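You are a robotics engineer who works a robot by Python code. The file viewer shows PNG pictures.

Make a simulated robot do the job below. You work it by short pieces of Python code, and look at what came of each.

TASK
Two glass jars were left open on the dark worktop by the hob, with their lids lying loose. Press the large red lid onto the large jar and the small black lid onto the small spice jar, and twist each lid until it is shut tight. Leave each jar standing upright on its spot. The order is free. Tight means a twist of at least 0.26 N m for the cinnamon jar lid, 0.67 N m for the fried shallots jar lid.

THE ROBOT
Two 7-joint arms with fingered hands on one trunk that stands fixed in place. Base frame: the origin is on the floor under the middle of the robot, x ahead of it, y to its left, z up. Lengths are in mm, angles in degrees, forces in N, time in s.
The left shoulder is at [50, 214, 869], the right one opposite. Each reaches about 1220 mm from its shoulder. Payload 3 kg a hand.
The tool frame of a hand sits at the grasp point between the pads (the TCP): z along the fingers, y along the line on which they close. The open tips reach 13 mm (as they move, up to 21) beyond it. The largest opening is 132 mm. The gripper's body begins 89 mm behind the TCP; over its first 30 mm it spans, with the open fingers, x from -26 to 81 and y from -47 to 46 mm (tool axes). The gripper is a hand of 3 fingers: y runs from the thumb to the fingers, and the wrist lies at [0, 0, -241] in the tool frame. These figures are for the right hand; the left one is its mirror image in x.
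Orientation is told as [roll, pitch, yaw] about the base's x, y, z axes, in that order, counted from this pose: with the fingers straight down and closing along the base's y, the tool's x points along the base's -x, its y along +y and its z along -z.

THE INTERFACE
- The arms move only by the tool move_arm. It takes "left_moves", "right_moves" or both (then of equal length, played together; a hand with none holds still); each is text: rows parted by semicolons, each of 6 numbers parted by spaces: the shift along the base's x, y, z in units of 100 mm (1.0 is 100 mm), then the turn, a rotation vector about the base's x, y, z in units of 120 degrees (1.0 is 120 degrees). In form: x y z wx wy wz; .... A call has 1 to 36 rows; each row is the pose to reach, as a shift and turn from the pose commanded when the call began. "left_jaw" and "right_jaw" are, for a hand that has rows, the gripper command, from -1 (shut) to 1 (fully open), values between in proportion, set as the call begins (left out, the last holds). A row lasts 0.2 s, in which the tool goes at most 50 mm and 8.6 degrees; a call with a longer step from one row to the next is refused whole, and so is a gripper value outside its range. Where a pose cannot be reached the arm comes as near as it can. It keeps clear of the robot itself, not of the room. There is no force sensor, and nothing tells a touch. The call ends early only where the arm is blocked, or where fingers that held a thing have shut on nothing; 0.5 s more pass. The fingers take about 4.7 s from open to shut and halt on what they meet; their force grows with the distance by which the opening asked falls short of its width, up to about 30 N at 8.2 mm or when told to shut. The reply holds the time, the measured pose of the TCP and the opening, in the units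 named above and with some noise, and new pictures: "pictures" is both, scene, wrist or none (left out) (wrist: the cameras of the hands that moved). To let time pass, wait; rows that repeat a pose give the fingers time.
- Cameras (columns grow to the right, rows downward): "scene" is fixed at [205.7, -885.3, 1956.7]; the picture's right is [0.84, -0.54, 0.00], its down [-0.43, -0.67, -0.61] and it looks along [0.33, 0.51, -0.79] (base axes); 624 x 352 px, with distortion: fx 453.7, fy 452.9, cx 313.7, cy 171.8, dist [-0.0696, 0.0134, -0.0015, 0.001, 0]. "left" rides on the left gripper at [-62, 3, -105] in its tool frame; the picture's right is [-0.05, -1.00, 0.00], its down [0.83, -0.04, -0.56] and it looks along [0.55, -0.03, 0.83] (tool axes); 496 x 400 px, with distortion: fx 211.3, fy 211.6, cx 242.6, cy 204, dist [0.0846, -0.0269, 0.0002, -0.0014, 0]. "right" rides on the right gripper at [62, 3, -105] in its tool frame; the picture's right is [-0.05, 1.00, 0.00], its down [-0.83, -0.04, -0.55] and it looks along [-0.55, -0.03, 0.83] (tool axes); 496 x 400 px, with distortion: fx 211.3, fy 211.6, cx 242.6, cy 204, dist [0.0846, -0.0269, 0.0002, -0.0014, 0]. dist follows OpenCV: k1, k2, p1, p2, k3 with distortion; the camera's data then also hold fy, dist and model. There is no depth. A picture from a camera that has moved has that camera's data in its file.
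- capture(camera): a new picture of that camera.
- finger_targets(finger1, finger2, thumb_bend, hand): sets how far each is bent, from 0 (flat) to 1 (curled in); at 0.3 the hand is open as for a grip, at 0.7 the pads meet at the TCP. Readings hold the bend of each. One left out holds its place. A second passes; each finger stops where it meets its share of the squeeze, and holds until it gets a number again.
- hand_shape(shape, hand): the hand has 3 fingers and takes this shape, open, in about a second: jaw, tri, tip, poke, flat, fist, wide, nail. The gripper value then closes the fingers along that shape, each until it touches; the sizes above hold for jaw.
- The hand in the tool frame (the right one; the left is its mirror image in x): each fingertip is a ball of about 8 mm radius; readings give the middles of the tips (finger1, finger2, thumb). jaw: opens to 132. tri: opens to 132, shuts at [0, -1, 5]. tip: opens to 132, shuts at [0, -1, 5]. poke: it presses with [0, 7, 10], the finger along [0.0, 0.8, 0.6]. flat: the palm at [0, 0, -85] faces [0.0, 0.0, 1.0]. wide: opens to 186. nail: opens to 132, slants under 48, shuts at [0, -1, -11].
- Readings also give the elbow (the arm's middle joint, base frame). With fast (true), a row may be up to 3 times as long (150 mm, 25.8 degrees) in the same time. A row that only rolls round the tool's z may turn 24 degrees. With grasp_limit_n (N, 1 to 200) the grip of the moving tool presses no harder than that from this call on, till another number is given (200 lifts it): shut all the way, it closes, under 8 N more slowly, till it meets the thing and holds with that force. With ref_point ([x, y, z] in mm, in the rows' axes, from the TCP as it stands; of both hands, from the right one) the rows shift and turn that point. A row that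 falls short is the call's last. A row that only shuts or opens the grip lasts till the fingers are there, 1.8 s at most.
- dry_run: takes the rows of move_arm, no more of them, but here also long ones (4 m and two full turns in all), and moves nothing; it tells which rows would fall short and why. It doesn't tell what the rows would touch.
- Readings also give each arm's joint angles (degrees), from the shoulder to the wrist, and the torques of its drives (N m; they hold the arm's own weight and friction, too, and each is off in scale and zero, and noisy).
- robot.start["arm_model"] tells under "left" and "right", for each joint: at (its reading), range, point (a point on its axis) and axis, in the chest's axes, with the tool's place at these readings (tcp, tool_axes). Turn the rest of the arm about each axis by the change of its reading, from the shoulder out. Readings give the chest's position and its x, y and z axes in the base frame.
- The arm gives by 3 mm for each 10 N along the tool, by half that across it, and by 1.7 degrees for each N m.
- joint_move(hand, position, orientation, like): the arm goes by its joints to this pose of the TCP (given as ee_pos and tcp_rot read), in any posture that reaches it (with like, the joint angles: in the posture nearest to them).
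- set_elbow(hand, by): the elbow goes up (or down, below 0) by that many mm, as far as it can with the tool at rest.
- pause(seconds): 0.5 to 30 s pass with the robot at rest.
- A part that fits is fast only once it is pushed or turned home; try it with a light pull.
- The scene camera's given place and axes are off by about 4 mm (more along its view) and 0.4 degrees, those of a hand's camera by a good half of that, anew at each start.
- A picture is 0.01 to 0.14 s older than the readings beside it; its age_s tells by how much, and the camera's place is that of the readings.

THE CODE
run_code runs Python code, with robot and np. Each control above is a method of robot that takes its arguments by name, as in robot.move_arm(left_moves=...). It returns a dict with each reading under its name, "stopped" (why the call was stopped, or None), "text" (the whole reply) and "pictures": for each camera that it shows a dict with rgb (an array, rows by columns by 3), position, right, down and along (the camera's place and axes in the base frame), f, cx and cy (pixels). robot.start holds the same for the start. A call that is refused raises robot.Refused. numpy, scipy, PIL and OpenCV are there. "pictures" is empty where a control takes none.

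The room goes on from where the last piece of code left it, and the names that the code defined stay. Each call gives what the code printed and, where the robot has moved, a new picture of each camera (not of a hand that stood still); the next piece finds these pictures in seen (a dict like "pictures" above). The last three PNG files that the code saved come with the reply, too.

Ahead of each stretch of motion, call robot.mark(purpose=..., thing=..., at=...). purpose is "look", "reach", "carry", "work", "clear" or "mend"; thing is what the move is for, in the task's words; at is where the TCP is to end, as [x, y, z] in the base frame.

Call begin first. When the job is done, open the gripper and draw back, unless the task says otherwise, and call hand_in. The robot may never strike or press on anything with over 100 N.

Request:
begin()

```text
The code runs in /workdir/runs/start0.
time_s: 0.0
left_ee_pos: [429.4, -78.3, 1176.5]
left_tcp_rot: [0.1, -0.1, -29.4]
left_finger_gap: 131.9
left_shape: jaw
left_bend: [0.3, 0.3, 0.3]
left_fingertips: [[-11.5, 73.5, 5.0], [11.8, 74.0, 5.2], [0.0, -74.8, 4.6]]
left_joint angles: [-37.5, 4.4, -0.1, 16.2, 0.2, 34.0, 98.2]
left_joint torques: [0.19, -16.12, -0.05, -4.94, -0.03, 0.01, 0.13]
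left_elbow: [231.2, 75.9, 1479.3]
right_ee_pos: [351.9, -400.3, 1188.1]
right_tcp_rot: [0.0, 0.0, -29.4]
right_finger_gap: 131.7
right_shape: jaw
right_bend: [0.3, 0.3, 0.3]
right_fingertips: [[11.8, 73.9, 5.2], [-11.8, 74.1, 5.5], [0.5, -75.1, 4.4]]
right_joint angles: [19.2, -2.1, 7.6, 21.4, -15.4, 33.6, -81.0]
right_joint torques: [-0.3, -7.97, -3.33, -2.58, 0.28, -0.12, 0.08]
right_elbow: [114.9, -316.2, 1495.1]
chest position: [-0.1, -0.2, 953.5]
chest axes: [[1.0, 0.0, 0.0], [0.0, 1.0, 0.0], [0.0, 0.0, 1.0]]
at 0 s; pictures: scene, right, left
```

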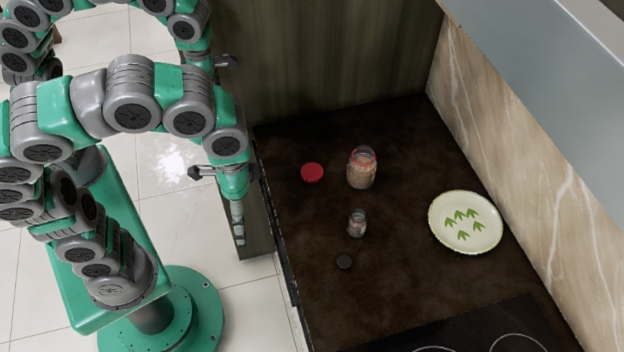

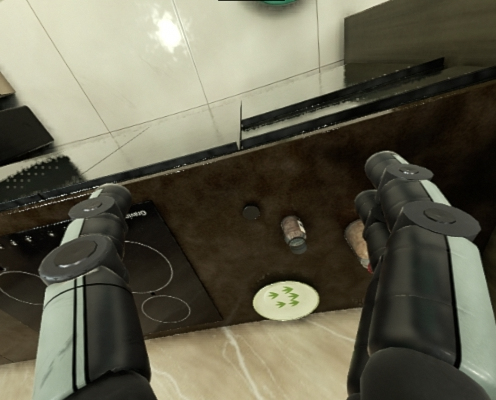

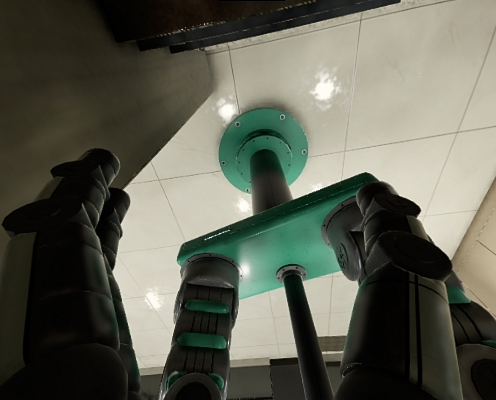

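```python
import cv2, json
from PIL import Image
print(robot.start.keys())
for k,v in robot.start['pictures'].items():
    print(k,{a:(b if a!='rgb' else b.shape) for a,b in v.items()})
print(json.dumps(robot.start['arm_model']))
print(robot.start['text'])
def up(img,box,s,name):
    x0,y0,x1,y1=box
    im=Image.fromarray(img[y0:y1,x0:x1]).resize(((x1-x0)*s,(y1-y0)*s),Image.BICUBIC); im.save(name)
P=robot.start['pictures']
up(P['scene']['rgb'],(280,130,420,290),7,'a.png')
up(P['right']['rgb'],(220,180,400,330),6,'b.png')
up(P['scene']['rgb'],(0,0,624,352),2,'c.png')
```

```text
dict_keys(['stopped', 'text', 'time_s', 'left_ee_pos', 'left_tcp_rot', 'left_finger_gap', 'left_shape', 'left_bend', 'left_fingertips', 'left_joint angles', 'left_joint torques', 'left_elbow', 'right_ee_pos', 'right_tcp_rot', 'right_finger_gap', 'right_shape', 'right_bend', 'right_fingertips', 'right_joint angles', 'right_joint torques', 'right_elbow', 'chest position', 'chest axes', 'pictures', 'arm_model'])
scene {'position': array([ 205.7, -885.3, 1956.7]), 'right': array([ 0.84  , -0.5426,  0.    ]), 'down': array([-0.4309, -0.667 , -0.6078]), 'along': array([ 0.3298,  0.5106, -0.7941]), 'f': 453.7, 'cx': 313.7, 'cy': 171.8, 'fy': 452.9, 'dist': array([-0.0696,  0.0134, -0.0015,  0.001 ,  0.    ]), 'model': 'radial', 'age_s': 0.049, 'rgb': (352, 624, 3)}
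right {'position': array([ 300.3, -368.2, 1292.9]), 'right': array([ 5.348e-01,  8.449e-01, -4.000e-04]), 'down': array([ 0.7022, -0.4443,  0.5563]), 'along': array([ 0.4698, -0.2978, -0.831 ]), 'f': 211.3, 'cx': 242.6, 'cy': 204.0, 'fy': 211.6, 'dist': array([ 0.0846, -0.0269,  0.0002, -0.0014,  0.    ]), 'model': 'radial', 'age_s': 0.021, 'rgb': (400, 496, 3)}
left {'position': array([ 484.3, -107.2, 1281.7]), 'right': array([-0.4439, -0.8961,  0.0009]), 'down': array([-0.7451,  0.3696,  0.5553]), 'along': array([-0.4979,  0.2458, -0.8317]), 'f': 211.3, 'cx': 242.6, 'cy': 204.0, 'fy': 211.6, 'dist': array([ 0.0846, -0.0269,  0.0002, -0.0014,  0.    ]), 'model': 'radial', 'age_s': 0.022, 'rgb': (400, 496, 3)}
{"left": {"at": [-37.52, 4.44, -0.1, 16.18, 0.19, 33.99, 98.18], "range": [[-141.0, 141.0], [-24.0, 37.0], [-36.0, 36.0], [-17.0, 37.0], [-164.0, 164.0], [-39.0, 39.0], [-172.0, 172.0]], "point": [[50.0, 213.8, -85.0], [63.9, 203.1, 150.4], [91.6, 181.7, 297.8], [230.5, 73.9, 526.1], [289.2, 28.7, 541.8], [429.1, -79.1, 464.2], [429.1, -79.1, 404.2]], "axis": [[0.0, 0.0, 1.0], [1.827, 2.3795, 0.0], [-1.5436, 1.1852, 0.4611], [2.4384, 3.1708, 0.013], [-0.7751, 0.5969, -0.2072], [1.8304, 2.3769, 0.0], [-0.0001, 0.0001, 1.0]], "slides": [false, false, false, false, false, false, false], "tcp": [429.1, -79.1, 222.8], "tool_axes": [[-0.871, 0.4912, -0.0001], [0.4912, 0.871, 0.0], [0.0001, -0.0001, -1.0]]}, "right": {"at": [19.24, -2.09, 7.61, 21.37, -15.39, 33.56, -81.02], "range": [[-141.0, 141.0], [-24.0, 37.0], [-36.0, 36.0], [-17.0, 37.0], [-164.0, 164.0], [-39.0, 39.0], [-172.0, 172.0]], "point": [[50.0, -213.7, -85.0], [42.2, -211.0, 151.3], [23.3, -215.0, 301.2], [117.7, -313.3, 542.8], [187.4, -339.3, 556.8], [352.3, -400.8, 476.2], [352.3, -400.8, 416.2]], "axis":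 [[0.0, 0.0, -1.0], [0.9888, 2.8324, 0.0], [1.8769, -0.6552, 0.2186], [1.1638, 3.682, 1.0433], [0.9208, -0.3434, 0.1849], [1.0484, 2.8109, 0.0], [-0.0004, 0.0001, -1.0]], "slides": [false, false, false, false, false, false, false], "tcp": [352.2, -400.8, 234.9], "tool_axes": [[-0.8709, 0.4915, 0.0004], [0.4915, 0.8709, -0.0001], [-0.0004, 0.0001, -1.0]]}}
time_s: 0.0
left_ee_pos: [429.4, -78.3, 1176.5]
left_tcp_rot: [0.1, -0.1, -29.4]
left_finger_gap: 131.9
left_shape: jaw
left_bend: [0.3, 0.3, 0.3]
left_fingertips: [[-11.5, 73.5, 5.0], [11.8, 74.0, 5.2], [0.0, -74.8, 4.6]]
left_joint angles: [-37.5, 4.4, -0.1, 16.2, 0.2, 34.0, 98.2]
left_joint torques: [0.19, -16.12, -0.05, -4.94, -0.03, 0.01, 0.13]
left_elbow: [231.2, 75.9, 1479.3]
right_ee_pos: [351.9, -400.3, 1188.1]
right_tcp_rot: [0.0, 0.0, -29.4]
right_finger_gap: 131.7
right_shape: jaw
right_bend: [0.3, 0.3, 0.3]
right_fingertips: [[11.8, 73.9, 5.2], [-11.8, 74.1, 5.5], [0.5, -75.1, 4.4]]
right_joint angles: [19.2, -2.1, 7.6, 21.4, -15.4, 33.6, -81.0]
right_joint torques: [-0.3, -7.97, -3.33, -2.58, 0.28, -0.12, 0.08]
right_elbow: [114.9, -316.2, 1495.1]
chest position: [-0.1, -0.2, 953.5]
chest axes: [[1.0, 0.0, 0.0], [0.0, 1.0, 0.0], [0.0, 0.0, 1.0]]
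at 0 s; pictures: a.png, b.png, c.png
```

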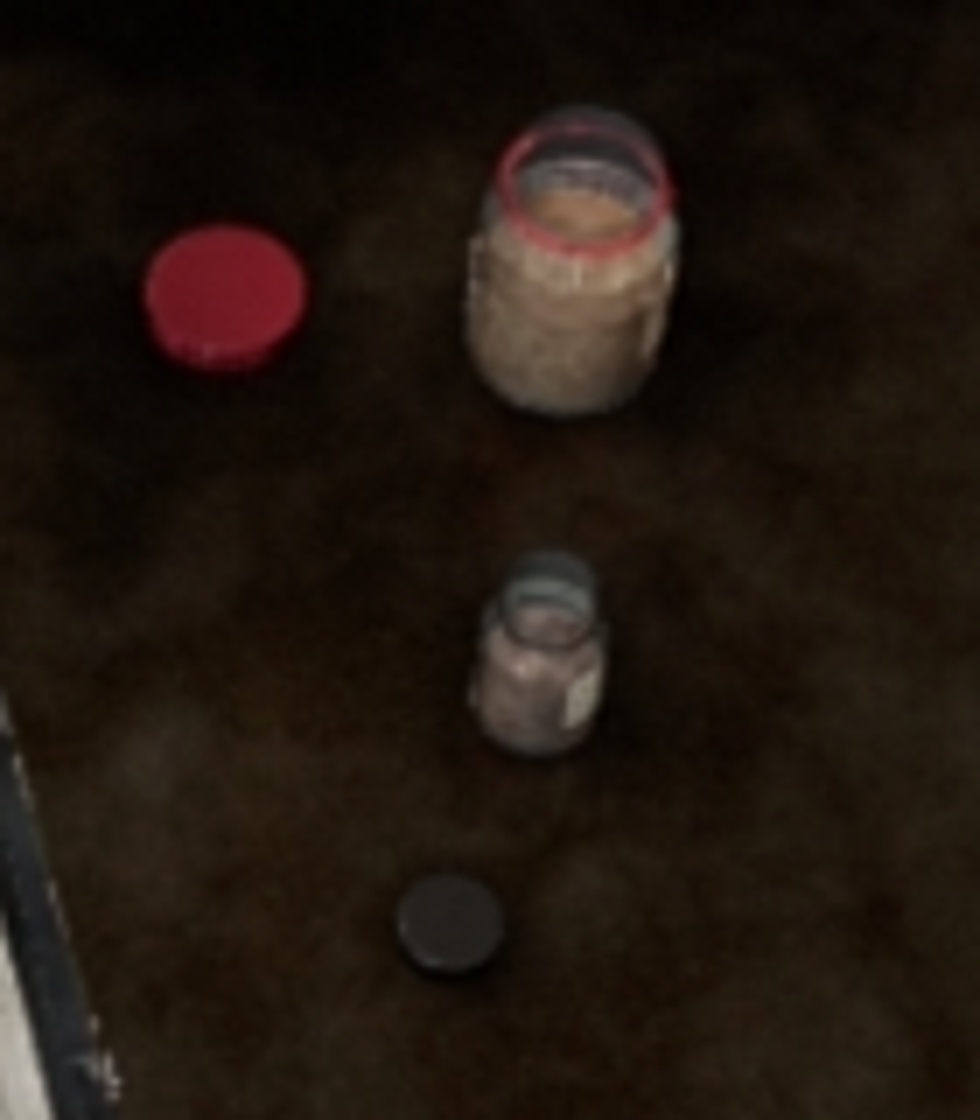

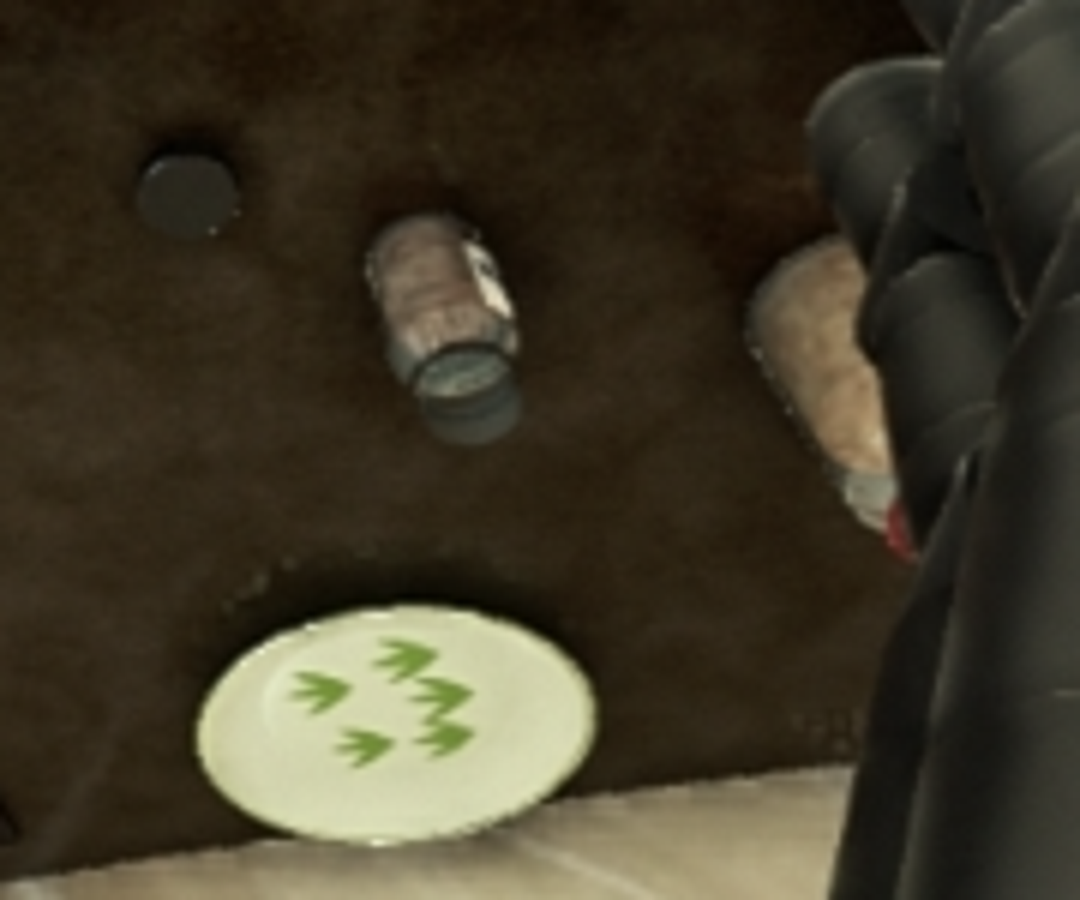

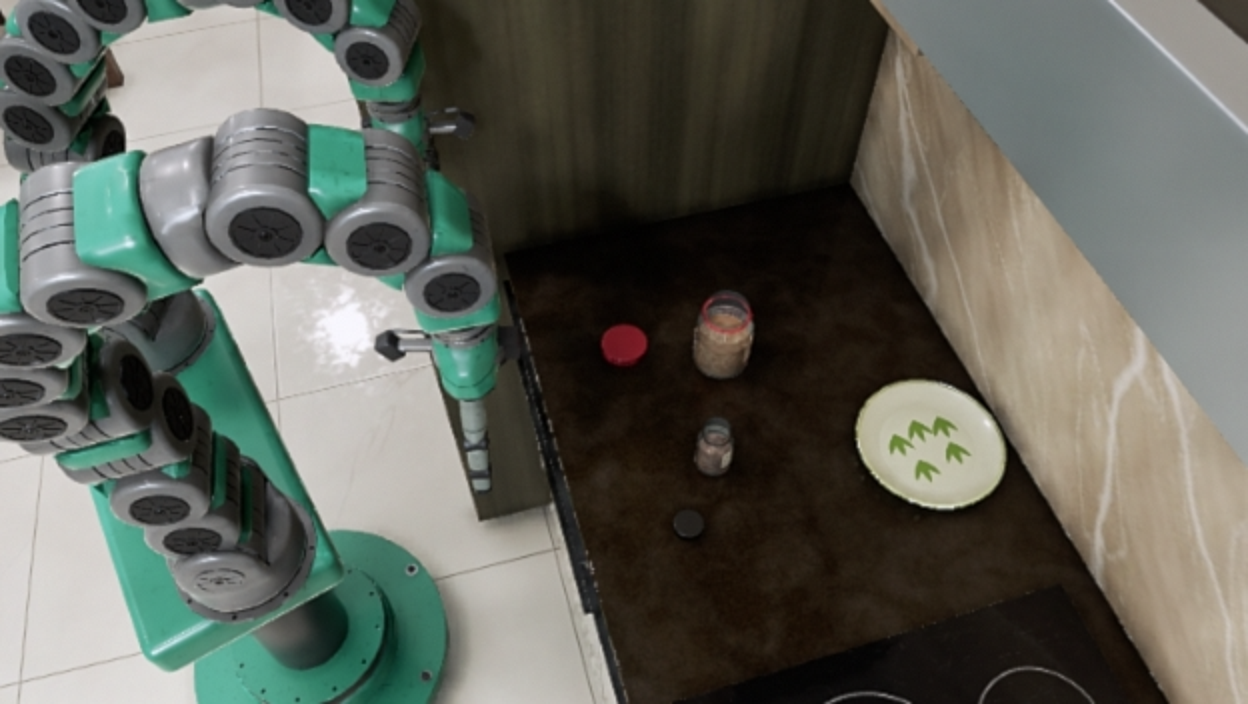

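```python
from scipy.spatial.transform import Rotation as Rot
from scipy.optimize import least_squares
np.set_printoptions(precision=2,suppress=True,linewidth=160)
def KD(c): return np.array([[c['f'],0,c['cx']],[0,c['fy'],c['cy']],[0,0,1.]]),np.array(c['dist'],float)
def Rc(c):
    R=np.array([c['right'],c['down'],c['along']],float).T
    u,s,vt=np.linalg.svd(R); return u@vt
def ray(c,uv):
    K,D=KD(c)
    p=cv2.undistortPointsIter(np.array(uv,float).reshape(-1,1,2),K,D,None,None,(3,50,1e-9)).reshape(-1,2)
    d=np.c_[p,np.ones(len(p))]@Rc(c).T
    d/=np.linalg.norm(d,axis=1)[:,None]
    return d[0] if np.ndim(uv)==1 else d
def proj(c,X):
    K,D=KD(c); X=np.array(X,float)
    q=(X.reshape(-1,3)-c['position'])@Rc(c)
    p,_=cv2.projectPoints(q,np.zeros(3),np.zeros(3),K,D)
    p=p.reshape(-1,2)
    return p[0] if X.ndim==1 else p
def onz(c,uv,z):
    d=ray(c,uv); o=np.array(c['position'])
    return o+d*((z-o[2])/d[...,2])[...,None]
def tri(obs):
    A=np.zeros((3,3));b=np.zeros(3)
    for c,uv in obs:
        d=ray(c,uv);M=np.eye(3)-np.outer(d,d);A+=M;b+=M@c['position']
    X=np.linalg.solve(A,b)
    return X,[np.round(proj(c,X)-uv,1) for c,uv in obs]
def avg(cam,n=8):
    cs=[robot.capture(camera=cam) for _ in range(n)]
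    cs=[c['pictures'][cam] if 'pictures' in c else c for c in cs]
    c=dict(cs[0]); c['rgb']=np.mean([x['rgb'].astype(float) for x in cs],0)
    for k in ['position','right','down','along']: c[k]=np.mean([x[k] for x in cs],0)
    return c
def show(c,box,s,name,gam=1.0,curves=[],pts=[]):
    x0,y0,x1,y1=box
    img=255*(np.clip(c['rgb'][y0:y1,x0:x1]/255.,0,1))**gam
    im=cv2.resize(img.astype(np.float32),None,fx=s,fy=s,interpolation=cv2.INTER_CUBIC)
    im=np.ascontiguousarray(np.clip(im,0,255).astype(np.uint8))
    for X in curves:
        p=(proj(c,X)-[x0,y0]+.5)*s-.5
        for q in p: cv2.circle(im,(int(round(q[0])),int(round(q[1]))),1,(0,255,255),-1)
    for X in pts:
        q=(np.array(X)-[x0,y0]+.5)*s-.5
        cv2.circle(im,(int(round(q[0])),int(round(q[1]))),1,(0,255,0),-1)
    Image.fromarray(im).save(name)
def px(box,s,p): return (np.array(p,float)+.5)/s-.5+box[:2]
S0=avg('scene');R0=avg('right');L0=avg('left')
bs=(280,130,420,290);br=(220,180,400,330)
print('black lid',tri([(S0,px(bs,7,(450,921))),(R0,px(br,6,(188,196)))]))
print('small neck ring',tri([(S0,px(bs,7,(548,614))),(R0,px(br,6,(462,371)))]))
print('plate',tri([(S0,(465.5,221.5)),(R0,px(br,6,(396,724)))]))
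show(S0,(400,170,624,352),5,'a.png',.6)
show(R0,(100,180,340,350),5,'b.png',.6)
show(L0,(0,0,496,400),2,'c.png',.6)
```

```text
black lid (array([ 543.9 , -498.09,  917.96]), [array([-0.6,  1.1]), array([1.1, 1. ])])
small neck ring (array([ 627.23, -437.62,  969.03]), [array([-0.4,  1.6]), array([1.9, 1.2])])
plate (array([ 887.28, -580.75,  912.48]), [array([-0.2,  1.4]), array([1.1, 0.8])])
at 0 s; pictures: a.png, b.png, c.png
```

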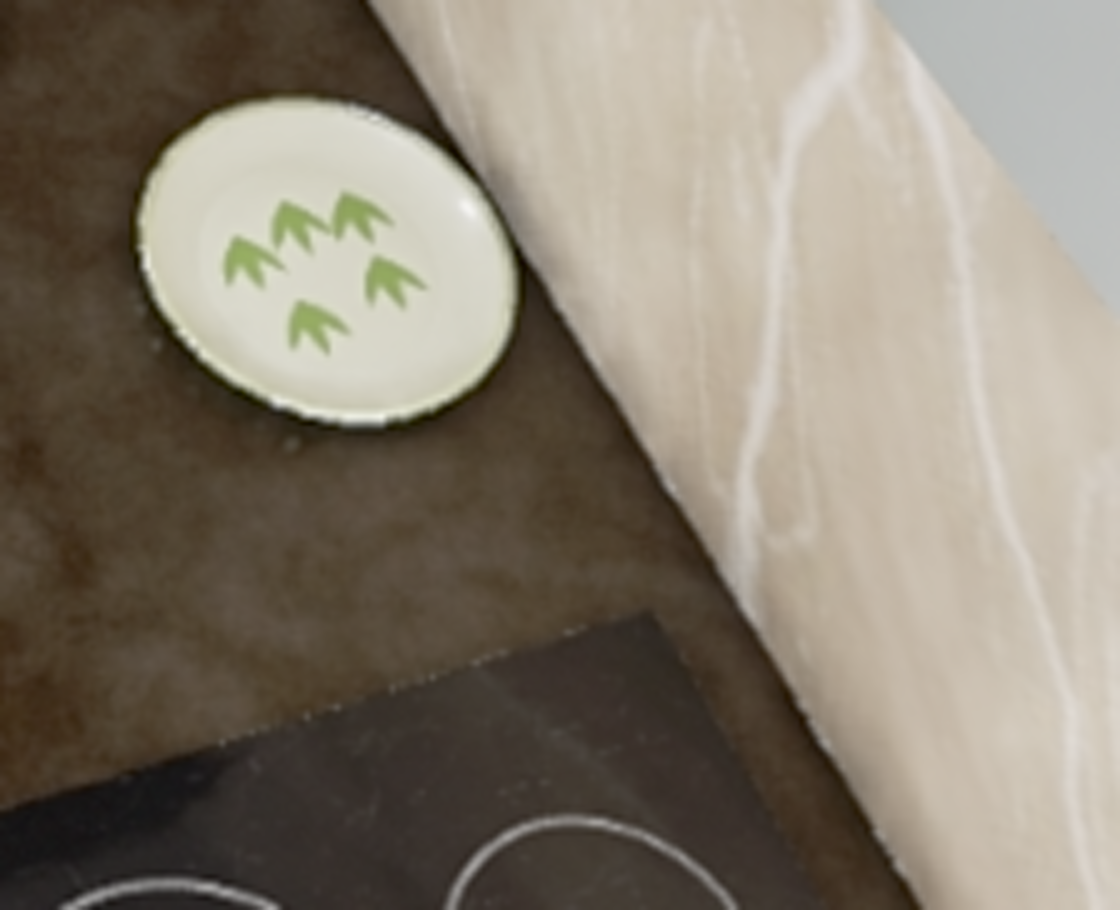

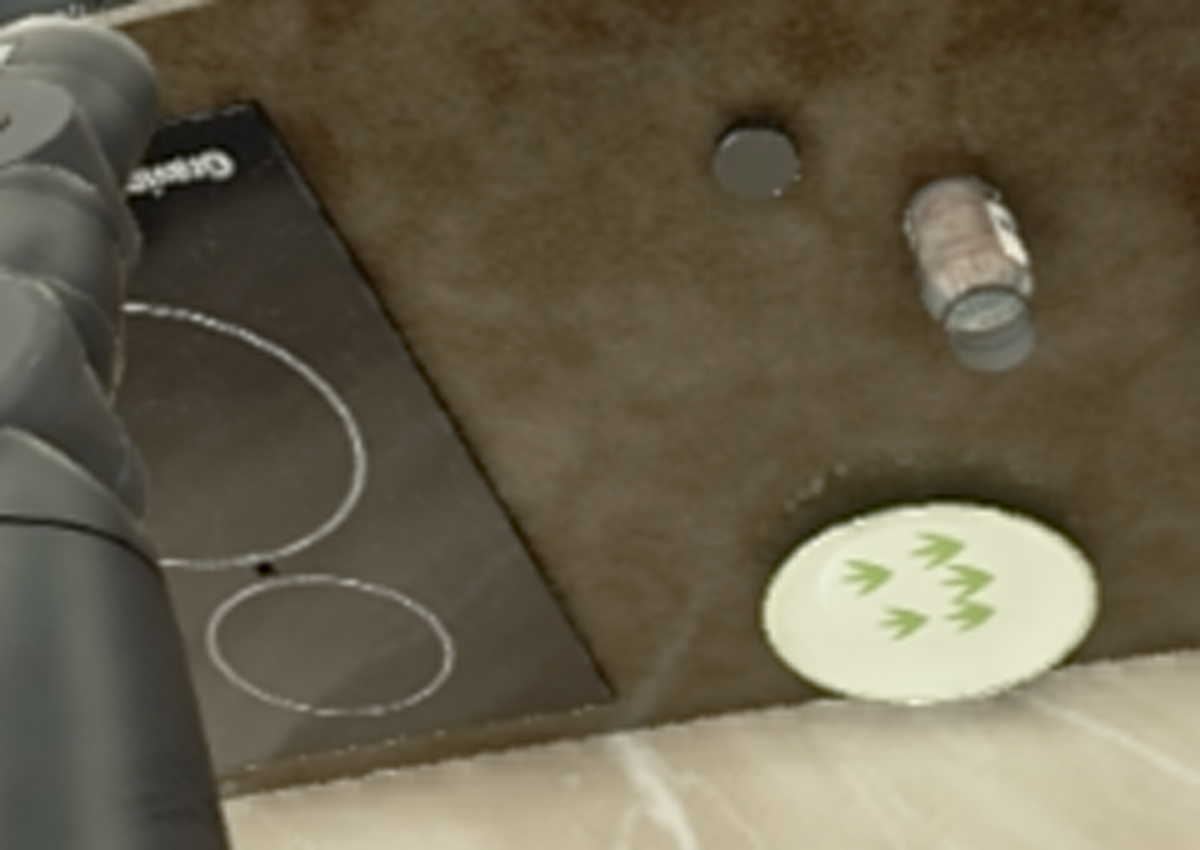

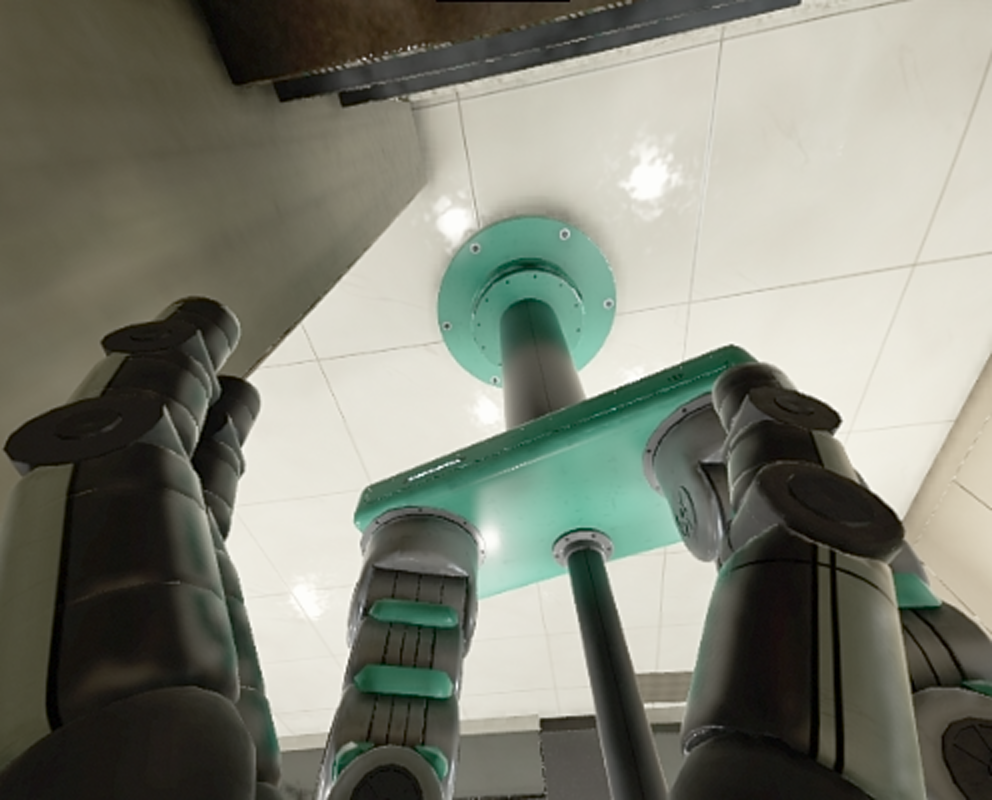

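```python
b1=(400,170,624,352);b2=(100,180,340,350)
pairs=[((652,612),(617,695)),((241,236),(937+27,546)),((288,200),(994,577)),((347,192),(995,613)),((380,256),(929,620)),((302,300),(892,574))]
for a,b in pairs: print(tri([(S0,px(b1,5,a)),(R0,px(b2,5,b))]))
print('worktop corner',tri([(S0,(252.5,126.5)),(L0,(117,42))]))
for n,uv in dict(corner=(252.5,126.5),backcorner=(425,91),front=(314,351),back=(583,351),redlid=(312,171),big=(360.5,177),small=(356.5,229),plate=(465.5,222)).items():
    print(n,onz(S0,uv,900))
print('panel foot',onz(S0,(239.5,260),0),onz(S0,(275,251),0))
print('panel foot L',onz(L0,(213,90),0),onz(L0,(206,54),0))
print(tri([(S0,(239.5,260)),(L0,(213,90))]))
for z in (1400,1450,1500,1550): print('upper cab',onz(S0,(460,26),z),onz(S0,(623,232),z),onz(S0,(556,0),z),onz(S0,(623,65),z))
show(S0,(290,135,390,200),11,'a.png',.6)
show(S0,(320,200,390,280),12,'b.png',.6)
show(R0,(230,190,390,290),7,'c.png',.6)
```

```text
(array([ 886.53, -814.73,  900.08]), [array([-0.4,  1.4]), array([0.8, 0.7])])
(array([ 860.7 , -542.04,  904.64]), [array([-0.3,  2. ]), array([1.7, 1.2])])
(array([ 898.52, -539.44,  904.39]), [array([-0.3,  2.1]), array([1.8, 1.2])])
(array([ 929.26, -553.78,  906.04]), [array([-0.2,  1.9]), array([1.6, 1.1])])
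(array([ 915.9 , -593.  ,  905.01]), [array([-0.3,  1.8]), array([1.4, 1. ])])
(array([ 859.51, -590.11,  906.63]), [array([-0.4,  1.9]), array([1.5, 1.1])])
worktop corner (array([570.59,  32.63, 922.56]), [array([-0.3,  0.1]), array([-0.5, -0.9])])
corner [579.56  52.56 900.  ]
backcorner [1152.82 -119.81  900.  ]
front [ 366.14 -637.84  900.  ]
back [ 882.71 -982.8   900.  ]
redlid [ 641.97 -200.68  900.  ]
big [ 748.54 -295.8   900.  ]
small [ 635.92 -430.52  900.  ]
plate [ 897.99 -575.31  900.  ]
panel foot [435.41 120.01   0.  ] [601.58  70.41   0.  ]
panel foot L [433.21  90.55   0.  ] [575.39  43.01   0.  ]
(array([431.55,  81.73,  70.24]), [array([ 1.1, -0.1]), array([0.1, 1.1])])
upper cab [ 900.74 -370.99 1400.  ] [ 751.62 -861.85 1400.  ] [1161.77 -413.54 1400.  ] [1088.95 -635.08 1400.  ]
upper cab [ 838.31 -417.18 1450.  ] [ 702.59 -863.96 1450.  ] [1075.9  -455.91 1450.  ] [1009.62 -657.55 1450.  ]
upper cab [ 775.89 -463.37 1500.  ] [ 653.56 -866.06 1500.  ] [ 990.03 -498.28 1500.  ] [ 930.3  -680.03 1500.  ]
upper cab [ 713.46 -509.57 1550.  ] [ 604.53 -868.17 1550.  ] [ 904.17 -540.65 1550.  ] [ 850.97 -702.5  1550.  ]
at 0 s; pictures: a.png, b.png, c.png
```

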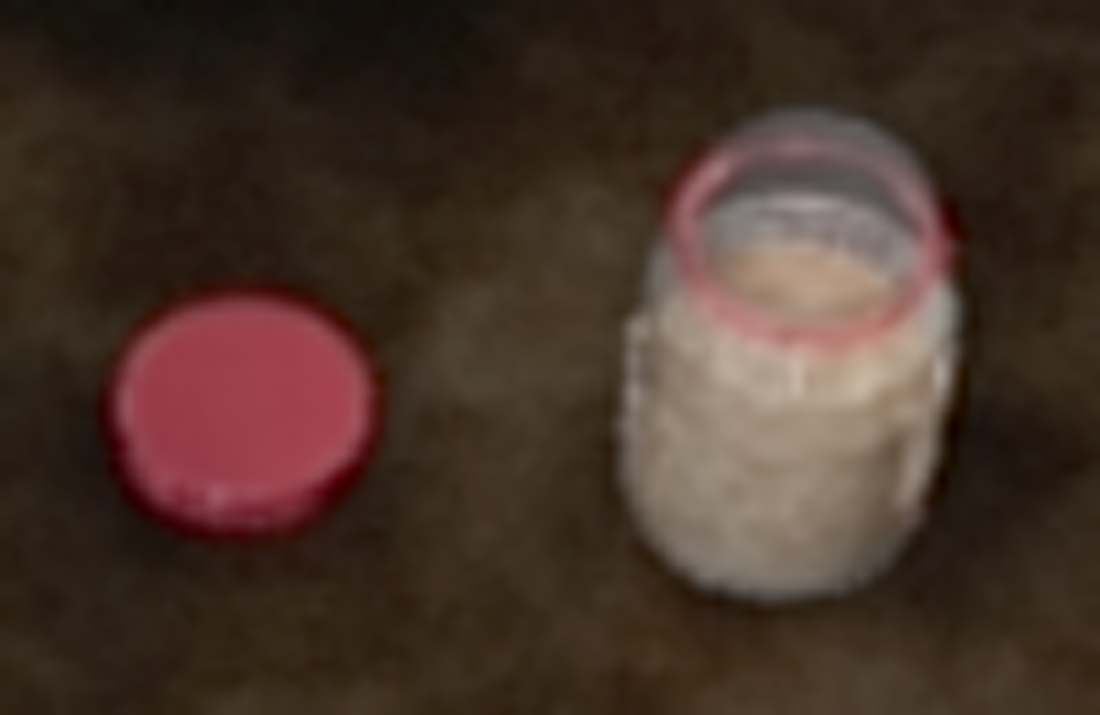

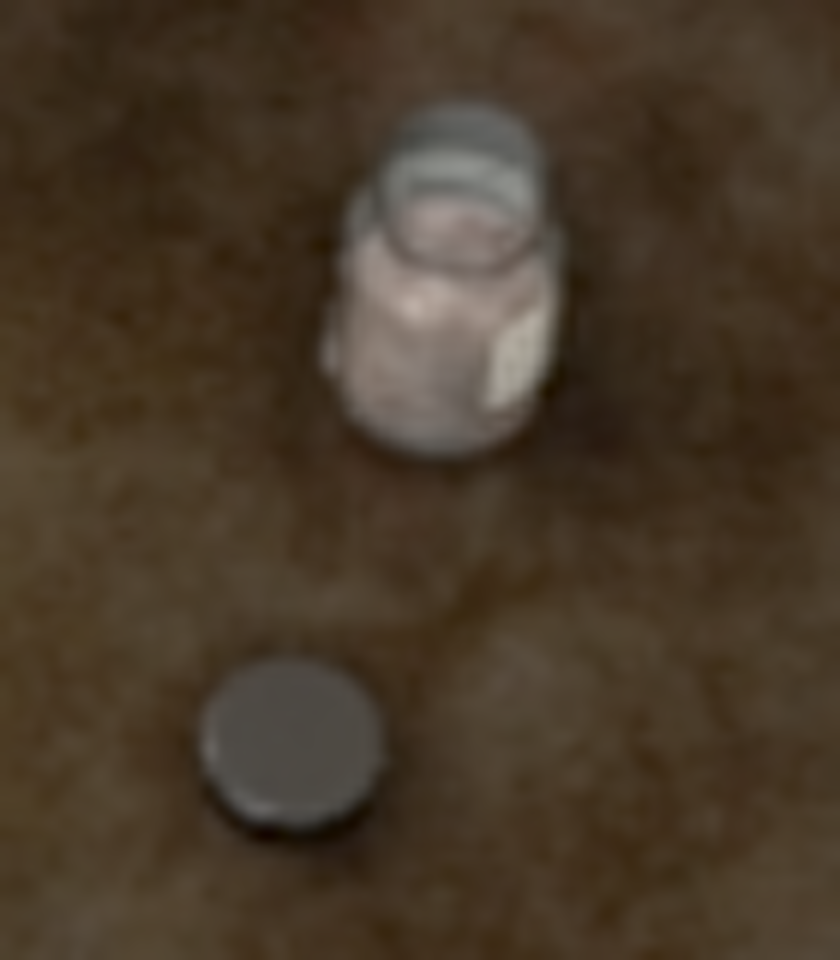

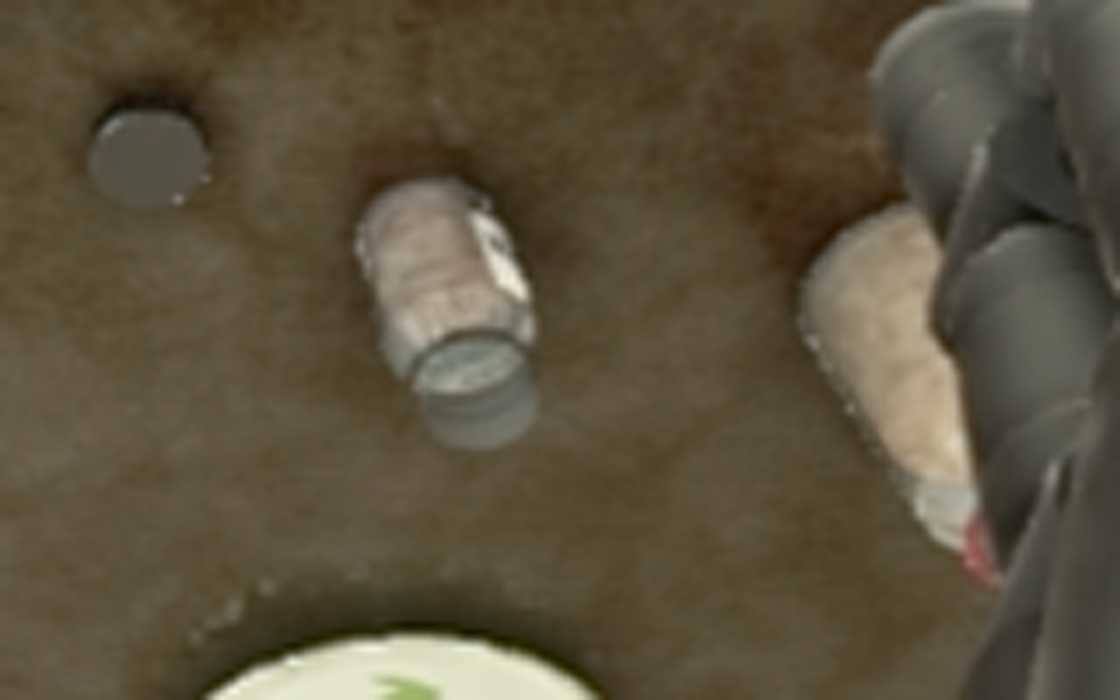

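```python
R_0=np.diag([-1.,1,-1])
def Rrpy(r): return Rot.from_euler('xyz',r,degrees=True).as_matrix()@R_0
def rpy(R): return Rot.from_matrix(R@R_0.T).as_euler('xyz',degrees=True)
def circ(c,r,n=60):
    t=np.linspace(0,2*np.pi,n,endpoint=False); return np.c_[c[0]+r*np.cos(t),c[1]+r*np.sin(t),np.full(n,c[2])]
st=robot.start
cur=[]
for h,sx in (('left',-1),('right',1)):
    p=np.array(st[h+'_ee_pos']);R=Rrpy(st[h+'_tcp_rot'])
    L=[[0,0,-z] for z in range(0,245,5)]+[[sx*x,3,-105] for x in range(0,63,2)]+list(st[h+'_fingertips'])
    for z in(-89,-119):
        L+=[[sx*x,y,z] for x in (-26,81) for y in range(-47,47,4)]+[[sx*x,y,z] for y in (-47,46) for x in range(-26,81,4)]
    cur.append(p+np.array(L)@R.T)
show(S0,(150,20,290,260),5,'a.png',.6,curves=cur)
show(S0,(150,20,290,260),5,'b.png',.6)
for z in (1300,1350,1400,1450,1500): print(z,proj(S0,[1152,-120,z]))
show(S0,(290,135,390,280),7,'c.png',.6,curves=[circ((636,-210,915),32),circ((636,-210,900),32),circ((747,-296,900),38),circ((747,-296,1010),29),circ((747,-296,997),31),circ((633,-430,900),22),circ((633,-430,980),17)])
```

```text
1300 [452.22 -17.27]
1350 [456.52 -34.55]
1400 [461.07 -52.89]
1450 [465.89 -72.38]
1500 [471.01 -93.14]
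at 0 s; pictures: a.png, b.png, c.png
```

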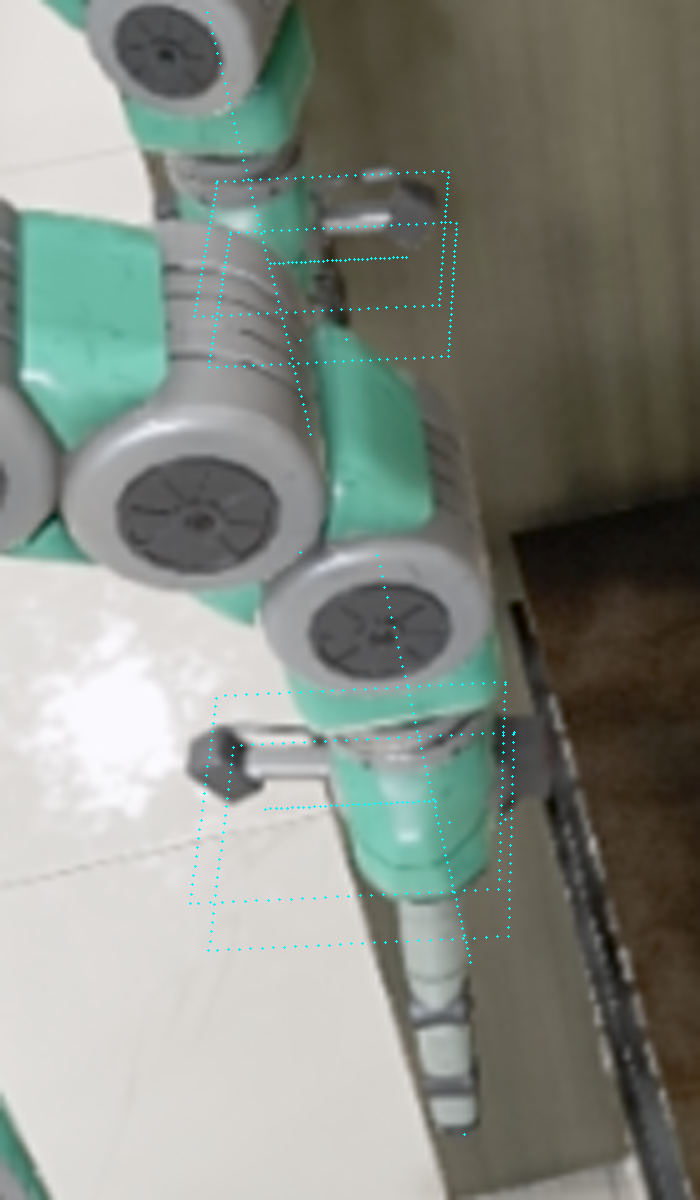

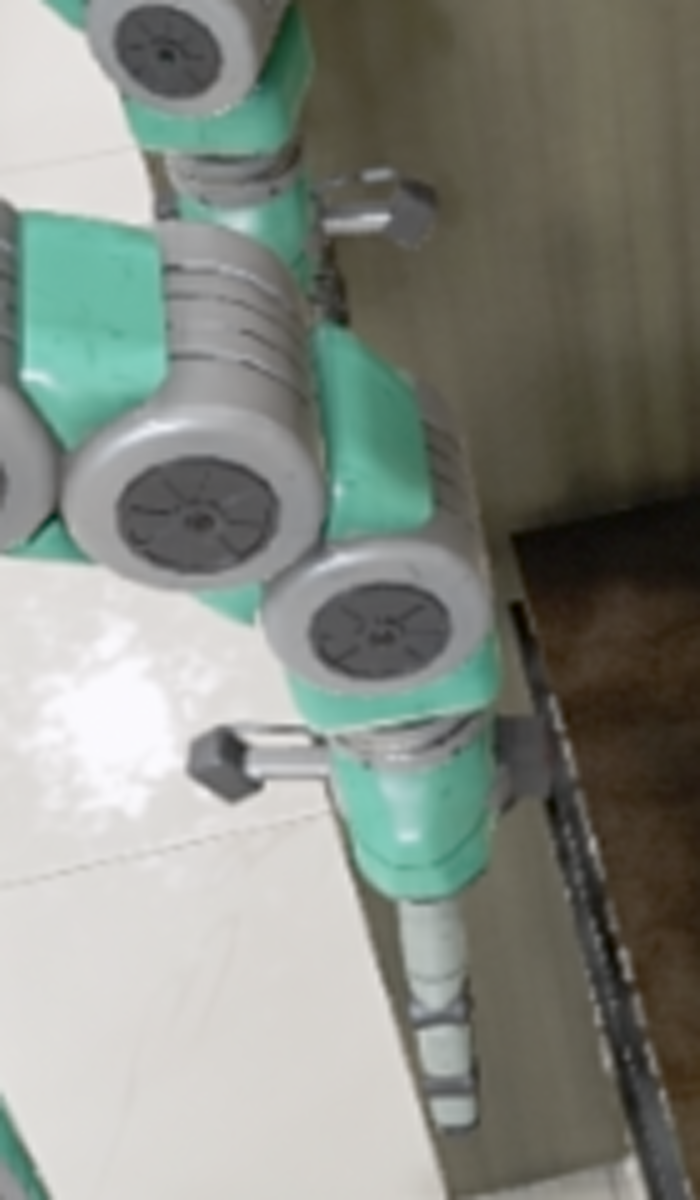

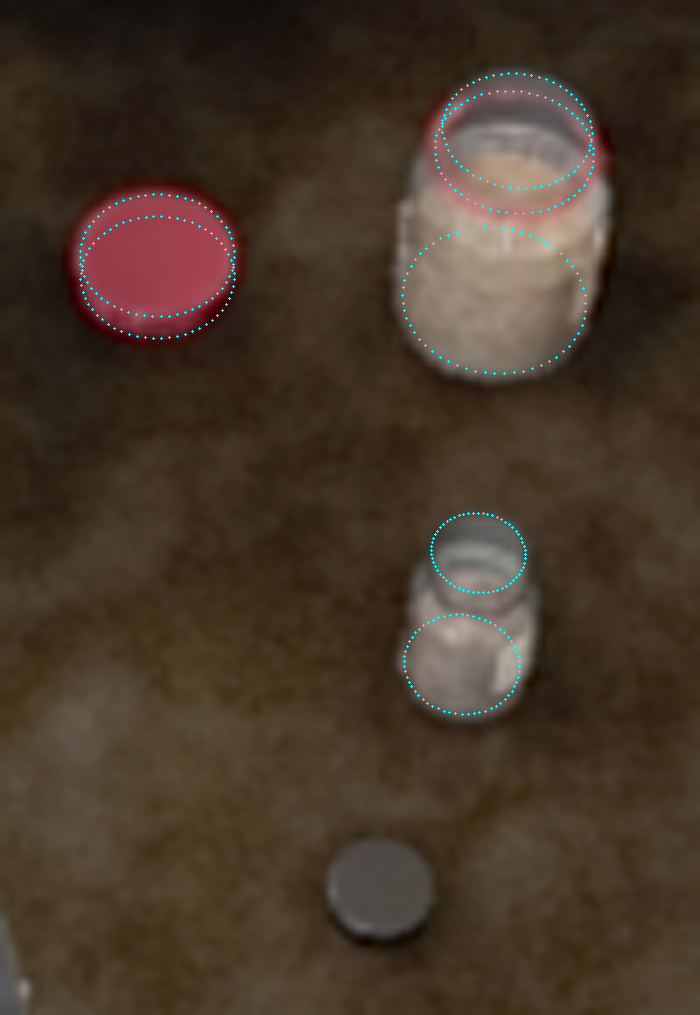

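```python
def rz(a): return Rot.from_euler('z',a,degrees=True).as_matrix()
def ry(a): return Rot.from_euler('y',a,degrees=True).as_matrix()
def rx(a): return Rot.from_euler('x',a,degrees=True).as_matrix()
def fk(h,q):
    s=1 if h=='left' else -1
    p=np.array([50,213.8*s,953.7]);R=rz(s*q[0]);pts=[p.copy()];Lk=75.72
    def go(d):
        nonlocal p
        p=p+R[:,2]*d;pts.append(p.copy())
    for i in range(3): R=R@ry(q[1]);go(Lk)
    for i in range(2): R=R@rx(-s*q[2]);go(Lk)
    for i in range(4): R=R@ry(q[3]);go(Lk)
    R=R@rz(-s*q[4]);go(65.5)
    for i in range(2): R=R@ry(q[5]);go(Lk)
    R=R@ry(q[5]);go(60)
    R=R@rz(-s*q[6]+s*90);go(60);go(60);go(61.4)
    return p,R,np.array(pts)
for h in('left','right'):
    p,R,_=fk(h,st['arm_model'][h]['at']);print(p,rpy(R))
rng=np.array(st['arm_model']['left']['range'])
def ik(h,p,R,q0):
    q0=np.array(q0,float);w=np.array([1,3,2,4,1,3,.3])
    def f(q):
        a,B,_=fk(h,q);return np.r_[a-p,Rot.from_matrix(B@R.T).as_rotvec()*300,.003*w*(q-q0)]
    r=least_squares(f,np.clip(q0,rng[:,0]+.1,rng[:,1]-.1),bounds=(rng[:,0],rng[:,1]));return r.x,np.linalg.norm(r.fun[:6])
def Rside(head,tilt): return rz(head)@ry(-(90-tilt))@R_0
def Rdown(yaw): return rz(yaw)@R_0
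qL0=st['left_joint angles'];qR0=st['right_joint angles']
for n,p,R in [('pre small',(570,-366,955),Rside(-49,14)),('small',(630,-434,932),Rside(-49,14)),('big',(747,-296,945),Rside(-36,14))]:
    q,e=ik('left',np.array(p),R,qL0);print(n,q,e);print(fk('left',q)[2][4:].round().tolist())
for n,p,y in [('blid',(544,-498,920),45),('small',(630,-434,990),45),('rlid',(636,-210,920),65),('big',(747,-296,1020),65)]:
    q,e=ik('right',np.array(p),Rdown(y),qR0);print(n,q,e);print(fk('right',q)[2][4:].round().tolist())
r=robot.capture(camera='scene');print(r.keys())
```

```text
[ 428.87  -78.86 1176.24] [  0.01   0.01 -29.43]
[ 352.07 -400.7  1188.15] [  0.    -0.05 150.58]
pre small [-47.52  12.29   0.03  30.93  -1.76 -18.86  90.55] 0.0007084070956830131
[[144.0, 112.0, 1218.0], [174.0, 78.0, 1278.0], [222.0, 27.0, 1307.0], [272.0, -29.0, 1295.0], [312.0, -72.0, 1247.0], [329.0, -90.0, 1176.0], [343.0, -106.0, 1114.0], [374.0, -141.0, 1054.0], [416.0, -189.0, 1013.0], [455.0, -233.0, 999.0], [493.0, -277.0, 984.0], [531.0, -321.0, 970.0], [570.0, -366.0, 955.0]]
small [-43.37  16.38  -5.74  25.06   1.64 -15.23  96.86] 0.0006075487860102219
[[173.0, 87.0, 1189.0], [204.0, 38.0, 1237.0], [246.0, -22.0, 1257.0], [294.0, -80.0, 1244.0], [336.0, -125.0, 1201.0], [366.0, -150.0, 1136.0], [392.0, -171.0, 1080.0], [431.0, -209.0, 1027.0], [476.0, -257.0, 990.0], [515.0, -301.0, 976.0], [553.0, -345.0, 961.0], [591.0, -389.0, 947.0], [630.0, -434.0, 932.0]]
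big [-35.63  15.75  -0.9   25.53   0.88 -15.13  90.79] 0.0006119521183659888
[[189.0, 113.0, 1194.0], [232.0, 79.0, 1245.0], [290.0, 35.0, 1268.0], [350.0, -10.0, 1257.0], [401.0, -47.0, 1215.0], [432.0, -69.0, 1149.0], [460.0, -88.0, 1093.0], [504.0, -120.0, 1040.0], [558.0, -158.0, 1003.0], [605.0, -193.0, 989.0], [652.0, -227.0, 974.0], [699.0, -261.0, 960.0], [747.0, -296.0, 945.0]]
blid [ 20.21  10.14   9.47  21.17 -18.05  21.55  22.88] 9.990003851035384e-05
[[154.0, -265.0, 1229.0], [180.0, -301.0, 1291.0], [226.0, -342.0, 1335.0], [286.0, -384.0, 1354.0], [352.0, -420.0, 1348.0], [415.0, -446.0, 1315.0], [470.0, -468.0, 1287.0], [518.0, -488.0, 1232.0], [544.0, -498.0, 1161.0], [544.0, -498.0, 1101.0], [544.0, -498.0, 1041.0], [544.0, -498.0, 981.0], [544.0, -498.0, 920.0]]
small [ 12.11  11.93   6.49  15.47 -10.61  27.25  26.74] 0.00013186238585558154
[[180.0, -250.0, 1219.0], [218.0, -276.0, 1279.0], [272.0, -304.0, 1325.0], [336.0, -333.0, 1354.0], [406.0, -360.0, 1363.0], [477.0, -384.0, 1352.0], [539.0, -404.0, 1343.0], [597.0, -423.0, 1299.0], [630.0, -434.0, 1231.0], [630.0, -434.0, 1171.0], [630.0, -434.0, 1111.0], [630.0, -434.0, 1051.0], [630.0, -434.0, 990.0]]
rlid [-5.2  11.1   4.52 20.31 -8.31 21.78 28.69] 9.089936412182205e-05
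[[176.0, -208.0, 1224.0], [218.0, -216.0, 1287.0], [279.0, -222.0, 1331.0], [352.0, -225.0, 1352.0], [428.0, -223.0, 1346.0], [496.0, -219.0, 1314.0], [556.0, -215.0, 1287.0], [608.0, -212.0, 1232.0], [636.0, -210.0, 1161.0], [636.0, -210.0, 1101.0], [636.0, -210.0, 1041.0], [636.0, -210.0, 981.0], [636.0, -210.0, 920.0]]
big [ 3.39 17.47  2.06  6.28 -2.58 34.13 17.78] 0.0006484987141668105
[[236.0, -228.0, 1180.0], [295.0, -237.0, 1226.0], [359.0, -246.0, 1266.0], [427.0, -255.0, 1298.0], [498.0, -264.0, 1322.0], [572.0, -274.0, 1338.0], [635.0, -282.0, 1352.0], [705.0, -291.0, 1324.0], [747.0, -296.0, 1261.0], [747.0, -296.0, 1201.0], [747.0, -296.0, 1141.0], [747.0, -296.0, 1081.0], [747.0, -296.0, 1020.0]]
dict_keys(['stopped', 'text', 'taken', 'pictures'])
at 0 s; pictures: none, as the robot has not moved
```

```python
def fk(h,q):
    s=1 if h=='left' else -1
    p=np.array([50,213.8*s,953.8]);R=rz(s*q[0]);pts=[p.copy()];Lk=75.74
    def go(d):
        nonlocal p
        p=p+R[:,2]*d;pts.append(p.copy())
    for i in range(3): R=R@ry(q[1]);go(Lk)
    for i in range(2): R=R@rx(-s*q[2]);go(Lk)
    for i in range(4): R=R@ry(q[3]);go(Lk)
    R=R@rz(-s*q[4]);go(65.5)
    for i in range(2): R=R@ry(q[5]);go(Lk)
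    R=R@ry(q[5]);go(60)
    R=R@rz(-s*q[6]+90);go(60);go(60);go(61.4)
    return p,R,np.array(pts)
CMD={h:(np.array(st['arm_model'][h]['tcp'])+[0,0,953.6],Rdown(-29.43)) for h in('left','right')}
Q={'left':qL0,'right':qR0}
def ease(n):
    t=np.arange(1,n+1)/n; return .5*t+.5*(3*t**2-2*t**3) if n<6 else 3*t**2-2*t**3
def path(h,p1,R1,n,via=[]):
    p0,R0=CMD[h]
    if R1 is None:R1=R0
    C=np.array([p0]+[np.array(v,float) for v in via]+[np.array(p1,float)]);rv=Rot.from_matrix(R1@R0.T).as_rotvec()
    out=[]
    for s in ease(n):
        c=C.copy()
        while len(c)>1:c=c[:-1]*(1-s)+c[1:]*s
        out.append((c[0],Rot.from_rotvec(rv*s).as_matrix()@R0))
    return out
def rows(h,ps):
    p0,R0=CMD[h]
    return '; '.join(' '.join('%.5f'%v for v in np.r_[(p-p0)/100,Rot.from_matrix(R@R0.T).as_rotvec(degrees=True)/120]) for p,R in ps)
def steps(h,ps):
    a=[CMD[h]]+ps
    return max(np.linalg.norm(x[0]-y[0]) for x,y in zip(a,a[1:])),max(np.degrees(Rot.from_matrix(x[1]@y[1].T).magnitude()) for x,y in zip(a,a[1:]))
def jaw(g): return float(np.clip(2*g/132-1,-1,1))
def rep(r,hs=('left','right')):
    print('t',r['time_s'],'stopped',r['stopped'])
    for h in hs:
        print(h,r[h+'_ee_pos'],r[h+'_tcp_rot'],'err',np.array(r[h+'_ee_pos'])-CMD[h][0],Rot.from_matrix(Rrpy(r[h+'_tcp_rot'])@CMD[h][1].T).as_rotvec(degrees=True),'gap',r[h+'_finger_gap'])
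        print('   tips',r[h+'_fingertips'],'q',r[h+'_joint angles'],'tau',r[h+'_joint torques'])
LOG=[]
def move(left=None,right=None,lj=None,rj=None,quiet=False,**kw):
    global last
    a={}
    if left:a['left_moves']=rows('left',left)
    if right:a['right_moves']=rows('right',right)
    if lj is not None:a['left_jaw']=lj
    if rj is not None:a['right_jaw']=rj
    r=robot.move_arm(**a,**kw)
    if left:CMD['left']=left[-1]
    if right:CMD['right']=right[-1]
    for h in Q:Q[h]=r[h+'_joint angles']
    last=r;LOG.append((dict(CMD),r))
    if r['stopped']:print(r['text'])
    if not quiet:rep(r)
    return r
def check(left=None,right=None):
    a={}
    if left:a['left_moves']=rows('left',left);print('L steps',steps('left',left))
    if right:a['right_moves']=rows('right',right);print('R steps',steps('right',right))
    print(robot.dry_run(**a)['text'])
    ql,qr=Q['left'],Q['right'];o=[]
    for i in range(len(left or right)):
        if left:ql,_=ik('left',*left[i],ql)
        if right:qr,_=ik('right',*right[i],qr)
        A=fk('left',ql)[2];B=fk('right',qr)[2]
        o.append((int(np.linalg.norm(A[:-2,None]-B[None,:-2],axis=2).min()),int(np.linalg.norm(A[:,None]-B[None],axis=2).min()),int(np.linalg.norm(A[:,:2]-[432,90],axis=1).min())))
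    print('arm-arm, all, panel',o);print(ql,qr)
SJ=np.array([630,-434.]);RL=Rside(-49,14)
pl=path('left',np.r_[SJ,938]-RL[:,2]*80,RL,15)
pr=path('right',(544,-498,970),Rdown(52),15,via=[(510,-485,1120)])
check(pl,pr)
```

```text
L steps (np.float64(39.725118370731415), np.float64(7.799326283958429))
R steps (np.float64(31.033323745770417), np.float64(8.13093629629628))
every row is in reach
left fingertips at the last pose, as now bent (base frame): [[640.0, -333.0, 968.0], [636.0, -328.0, 945.0], [525.0, -428.0, 957.0]]
right fingertips at the last pose, as now bent (base frame): [[478.0, -462.0, 965.0], [493.0, -443.0, 965.0], [603.0, -544.0, 966.0]]
arm-arm, all, panel [(329, 328, 137), (326, 323, 141), (322, 314, 147), (318, 302, 154), (313, 288, 161), (307, 271, 169), (302, 253, 177), (295, 233, 184), (277, 212, 190), (266, 191, 191), (261, 171, 194), (255, 153, 195), (248, 140, 197), (241, 131, 197), (239, 128, 197)]
[-47.56  12.66   0.22  30.12  -1.94 -18.16  90.37] [  17.49    9.22   10.87   19.58  -20.04   24.41 -163.98]
at 0 s; pictures: scene
```

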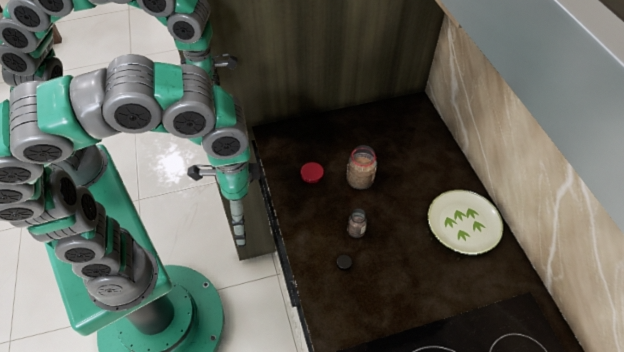

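```python
robot.mark(purpose='reach',thing='small black lid',at=[544,-498,920])
r=move(pl,pr,lj=jaw(80),rj=jaw(58))
S1=avg('scene');R1=avg('right');L1=avg('left')
show(R1,(0,0,496,400),2,'a.png',.6);show(L1,(0,0,496,400),2,'b.png',.6)
```

```text
t 3.5 stopped None
left [579.3, -375.6, 957.2] [-0.4, -75.9, -48.7] err [ 0.23 -0.18 -0.15] [ 0.01  0.14 -0.09] gap 79.2
   tips [[-12.1, 47.5, 6.1], [12.3, 48.3, 5.7], [-1.0, -48.8, 3.8]] q [-47.2, 12.6, -0.6, 30.1, -1.7, -18.1, 91.7] tau [0.38, -22.34, 0.33, -4.0, -0.02, -0.49, 0.16]
right [543.6, -497.7, 971.3] [-0.2, 0.2, 52.1] err [-0.4  0.3  1.3] [-0.28 -0.03  0.1 ] gap 57.3
   tips [[11.6, 36.5, 6.0], [-11.5, 36.9, 6.1], [0.4, -37.8, 4.6]] q [6.5, 8.2, 19.6, 18.5, -36.2, 25.9, -158.7] tau [0.16, -13.5, -7.26, -2.69, 0.16, -0.06, 0.11]
at 4 s; pictures: scene, right, left, a.png, b.png
```

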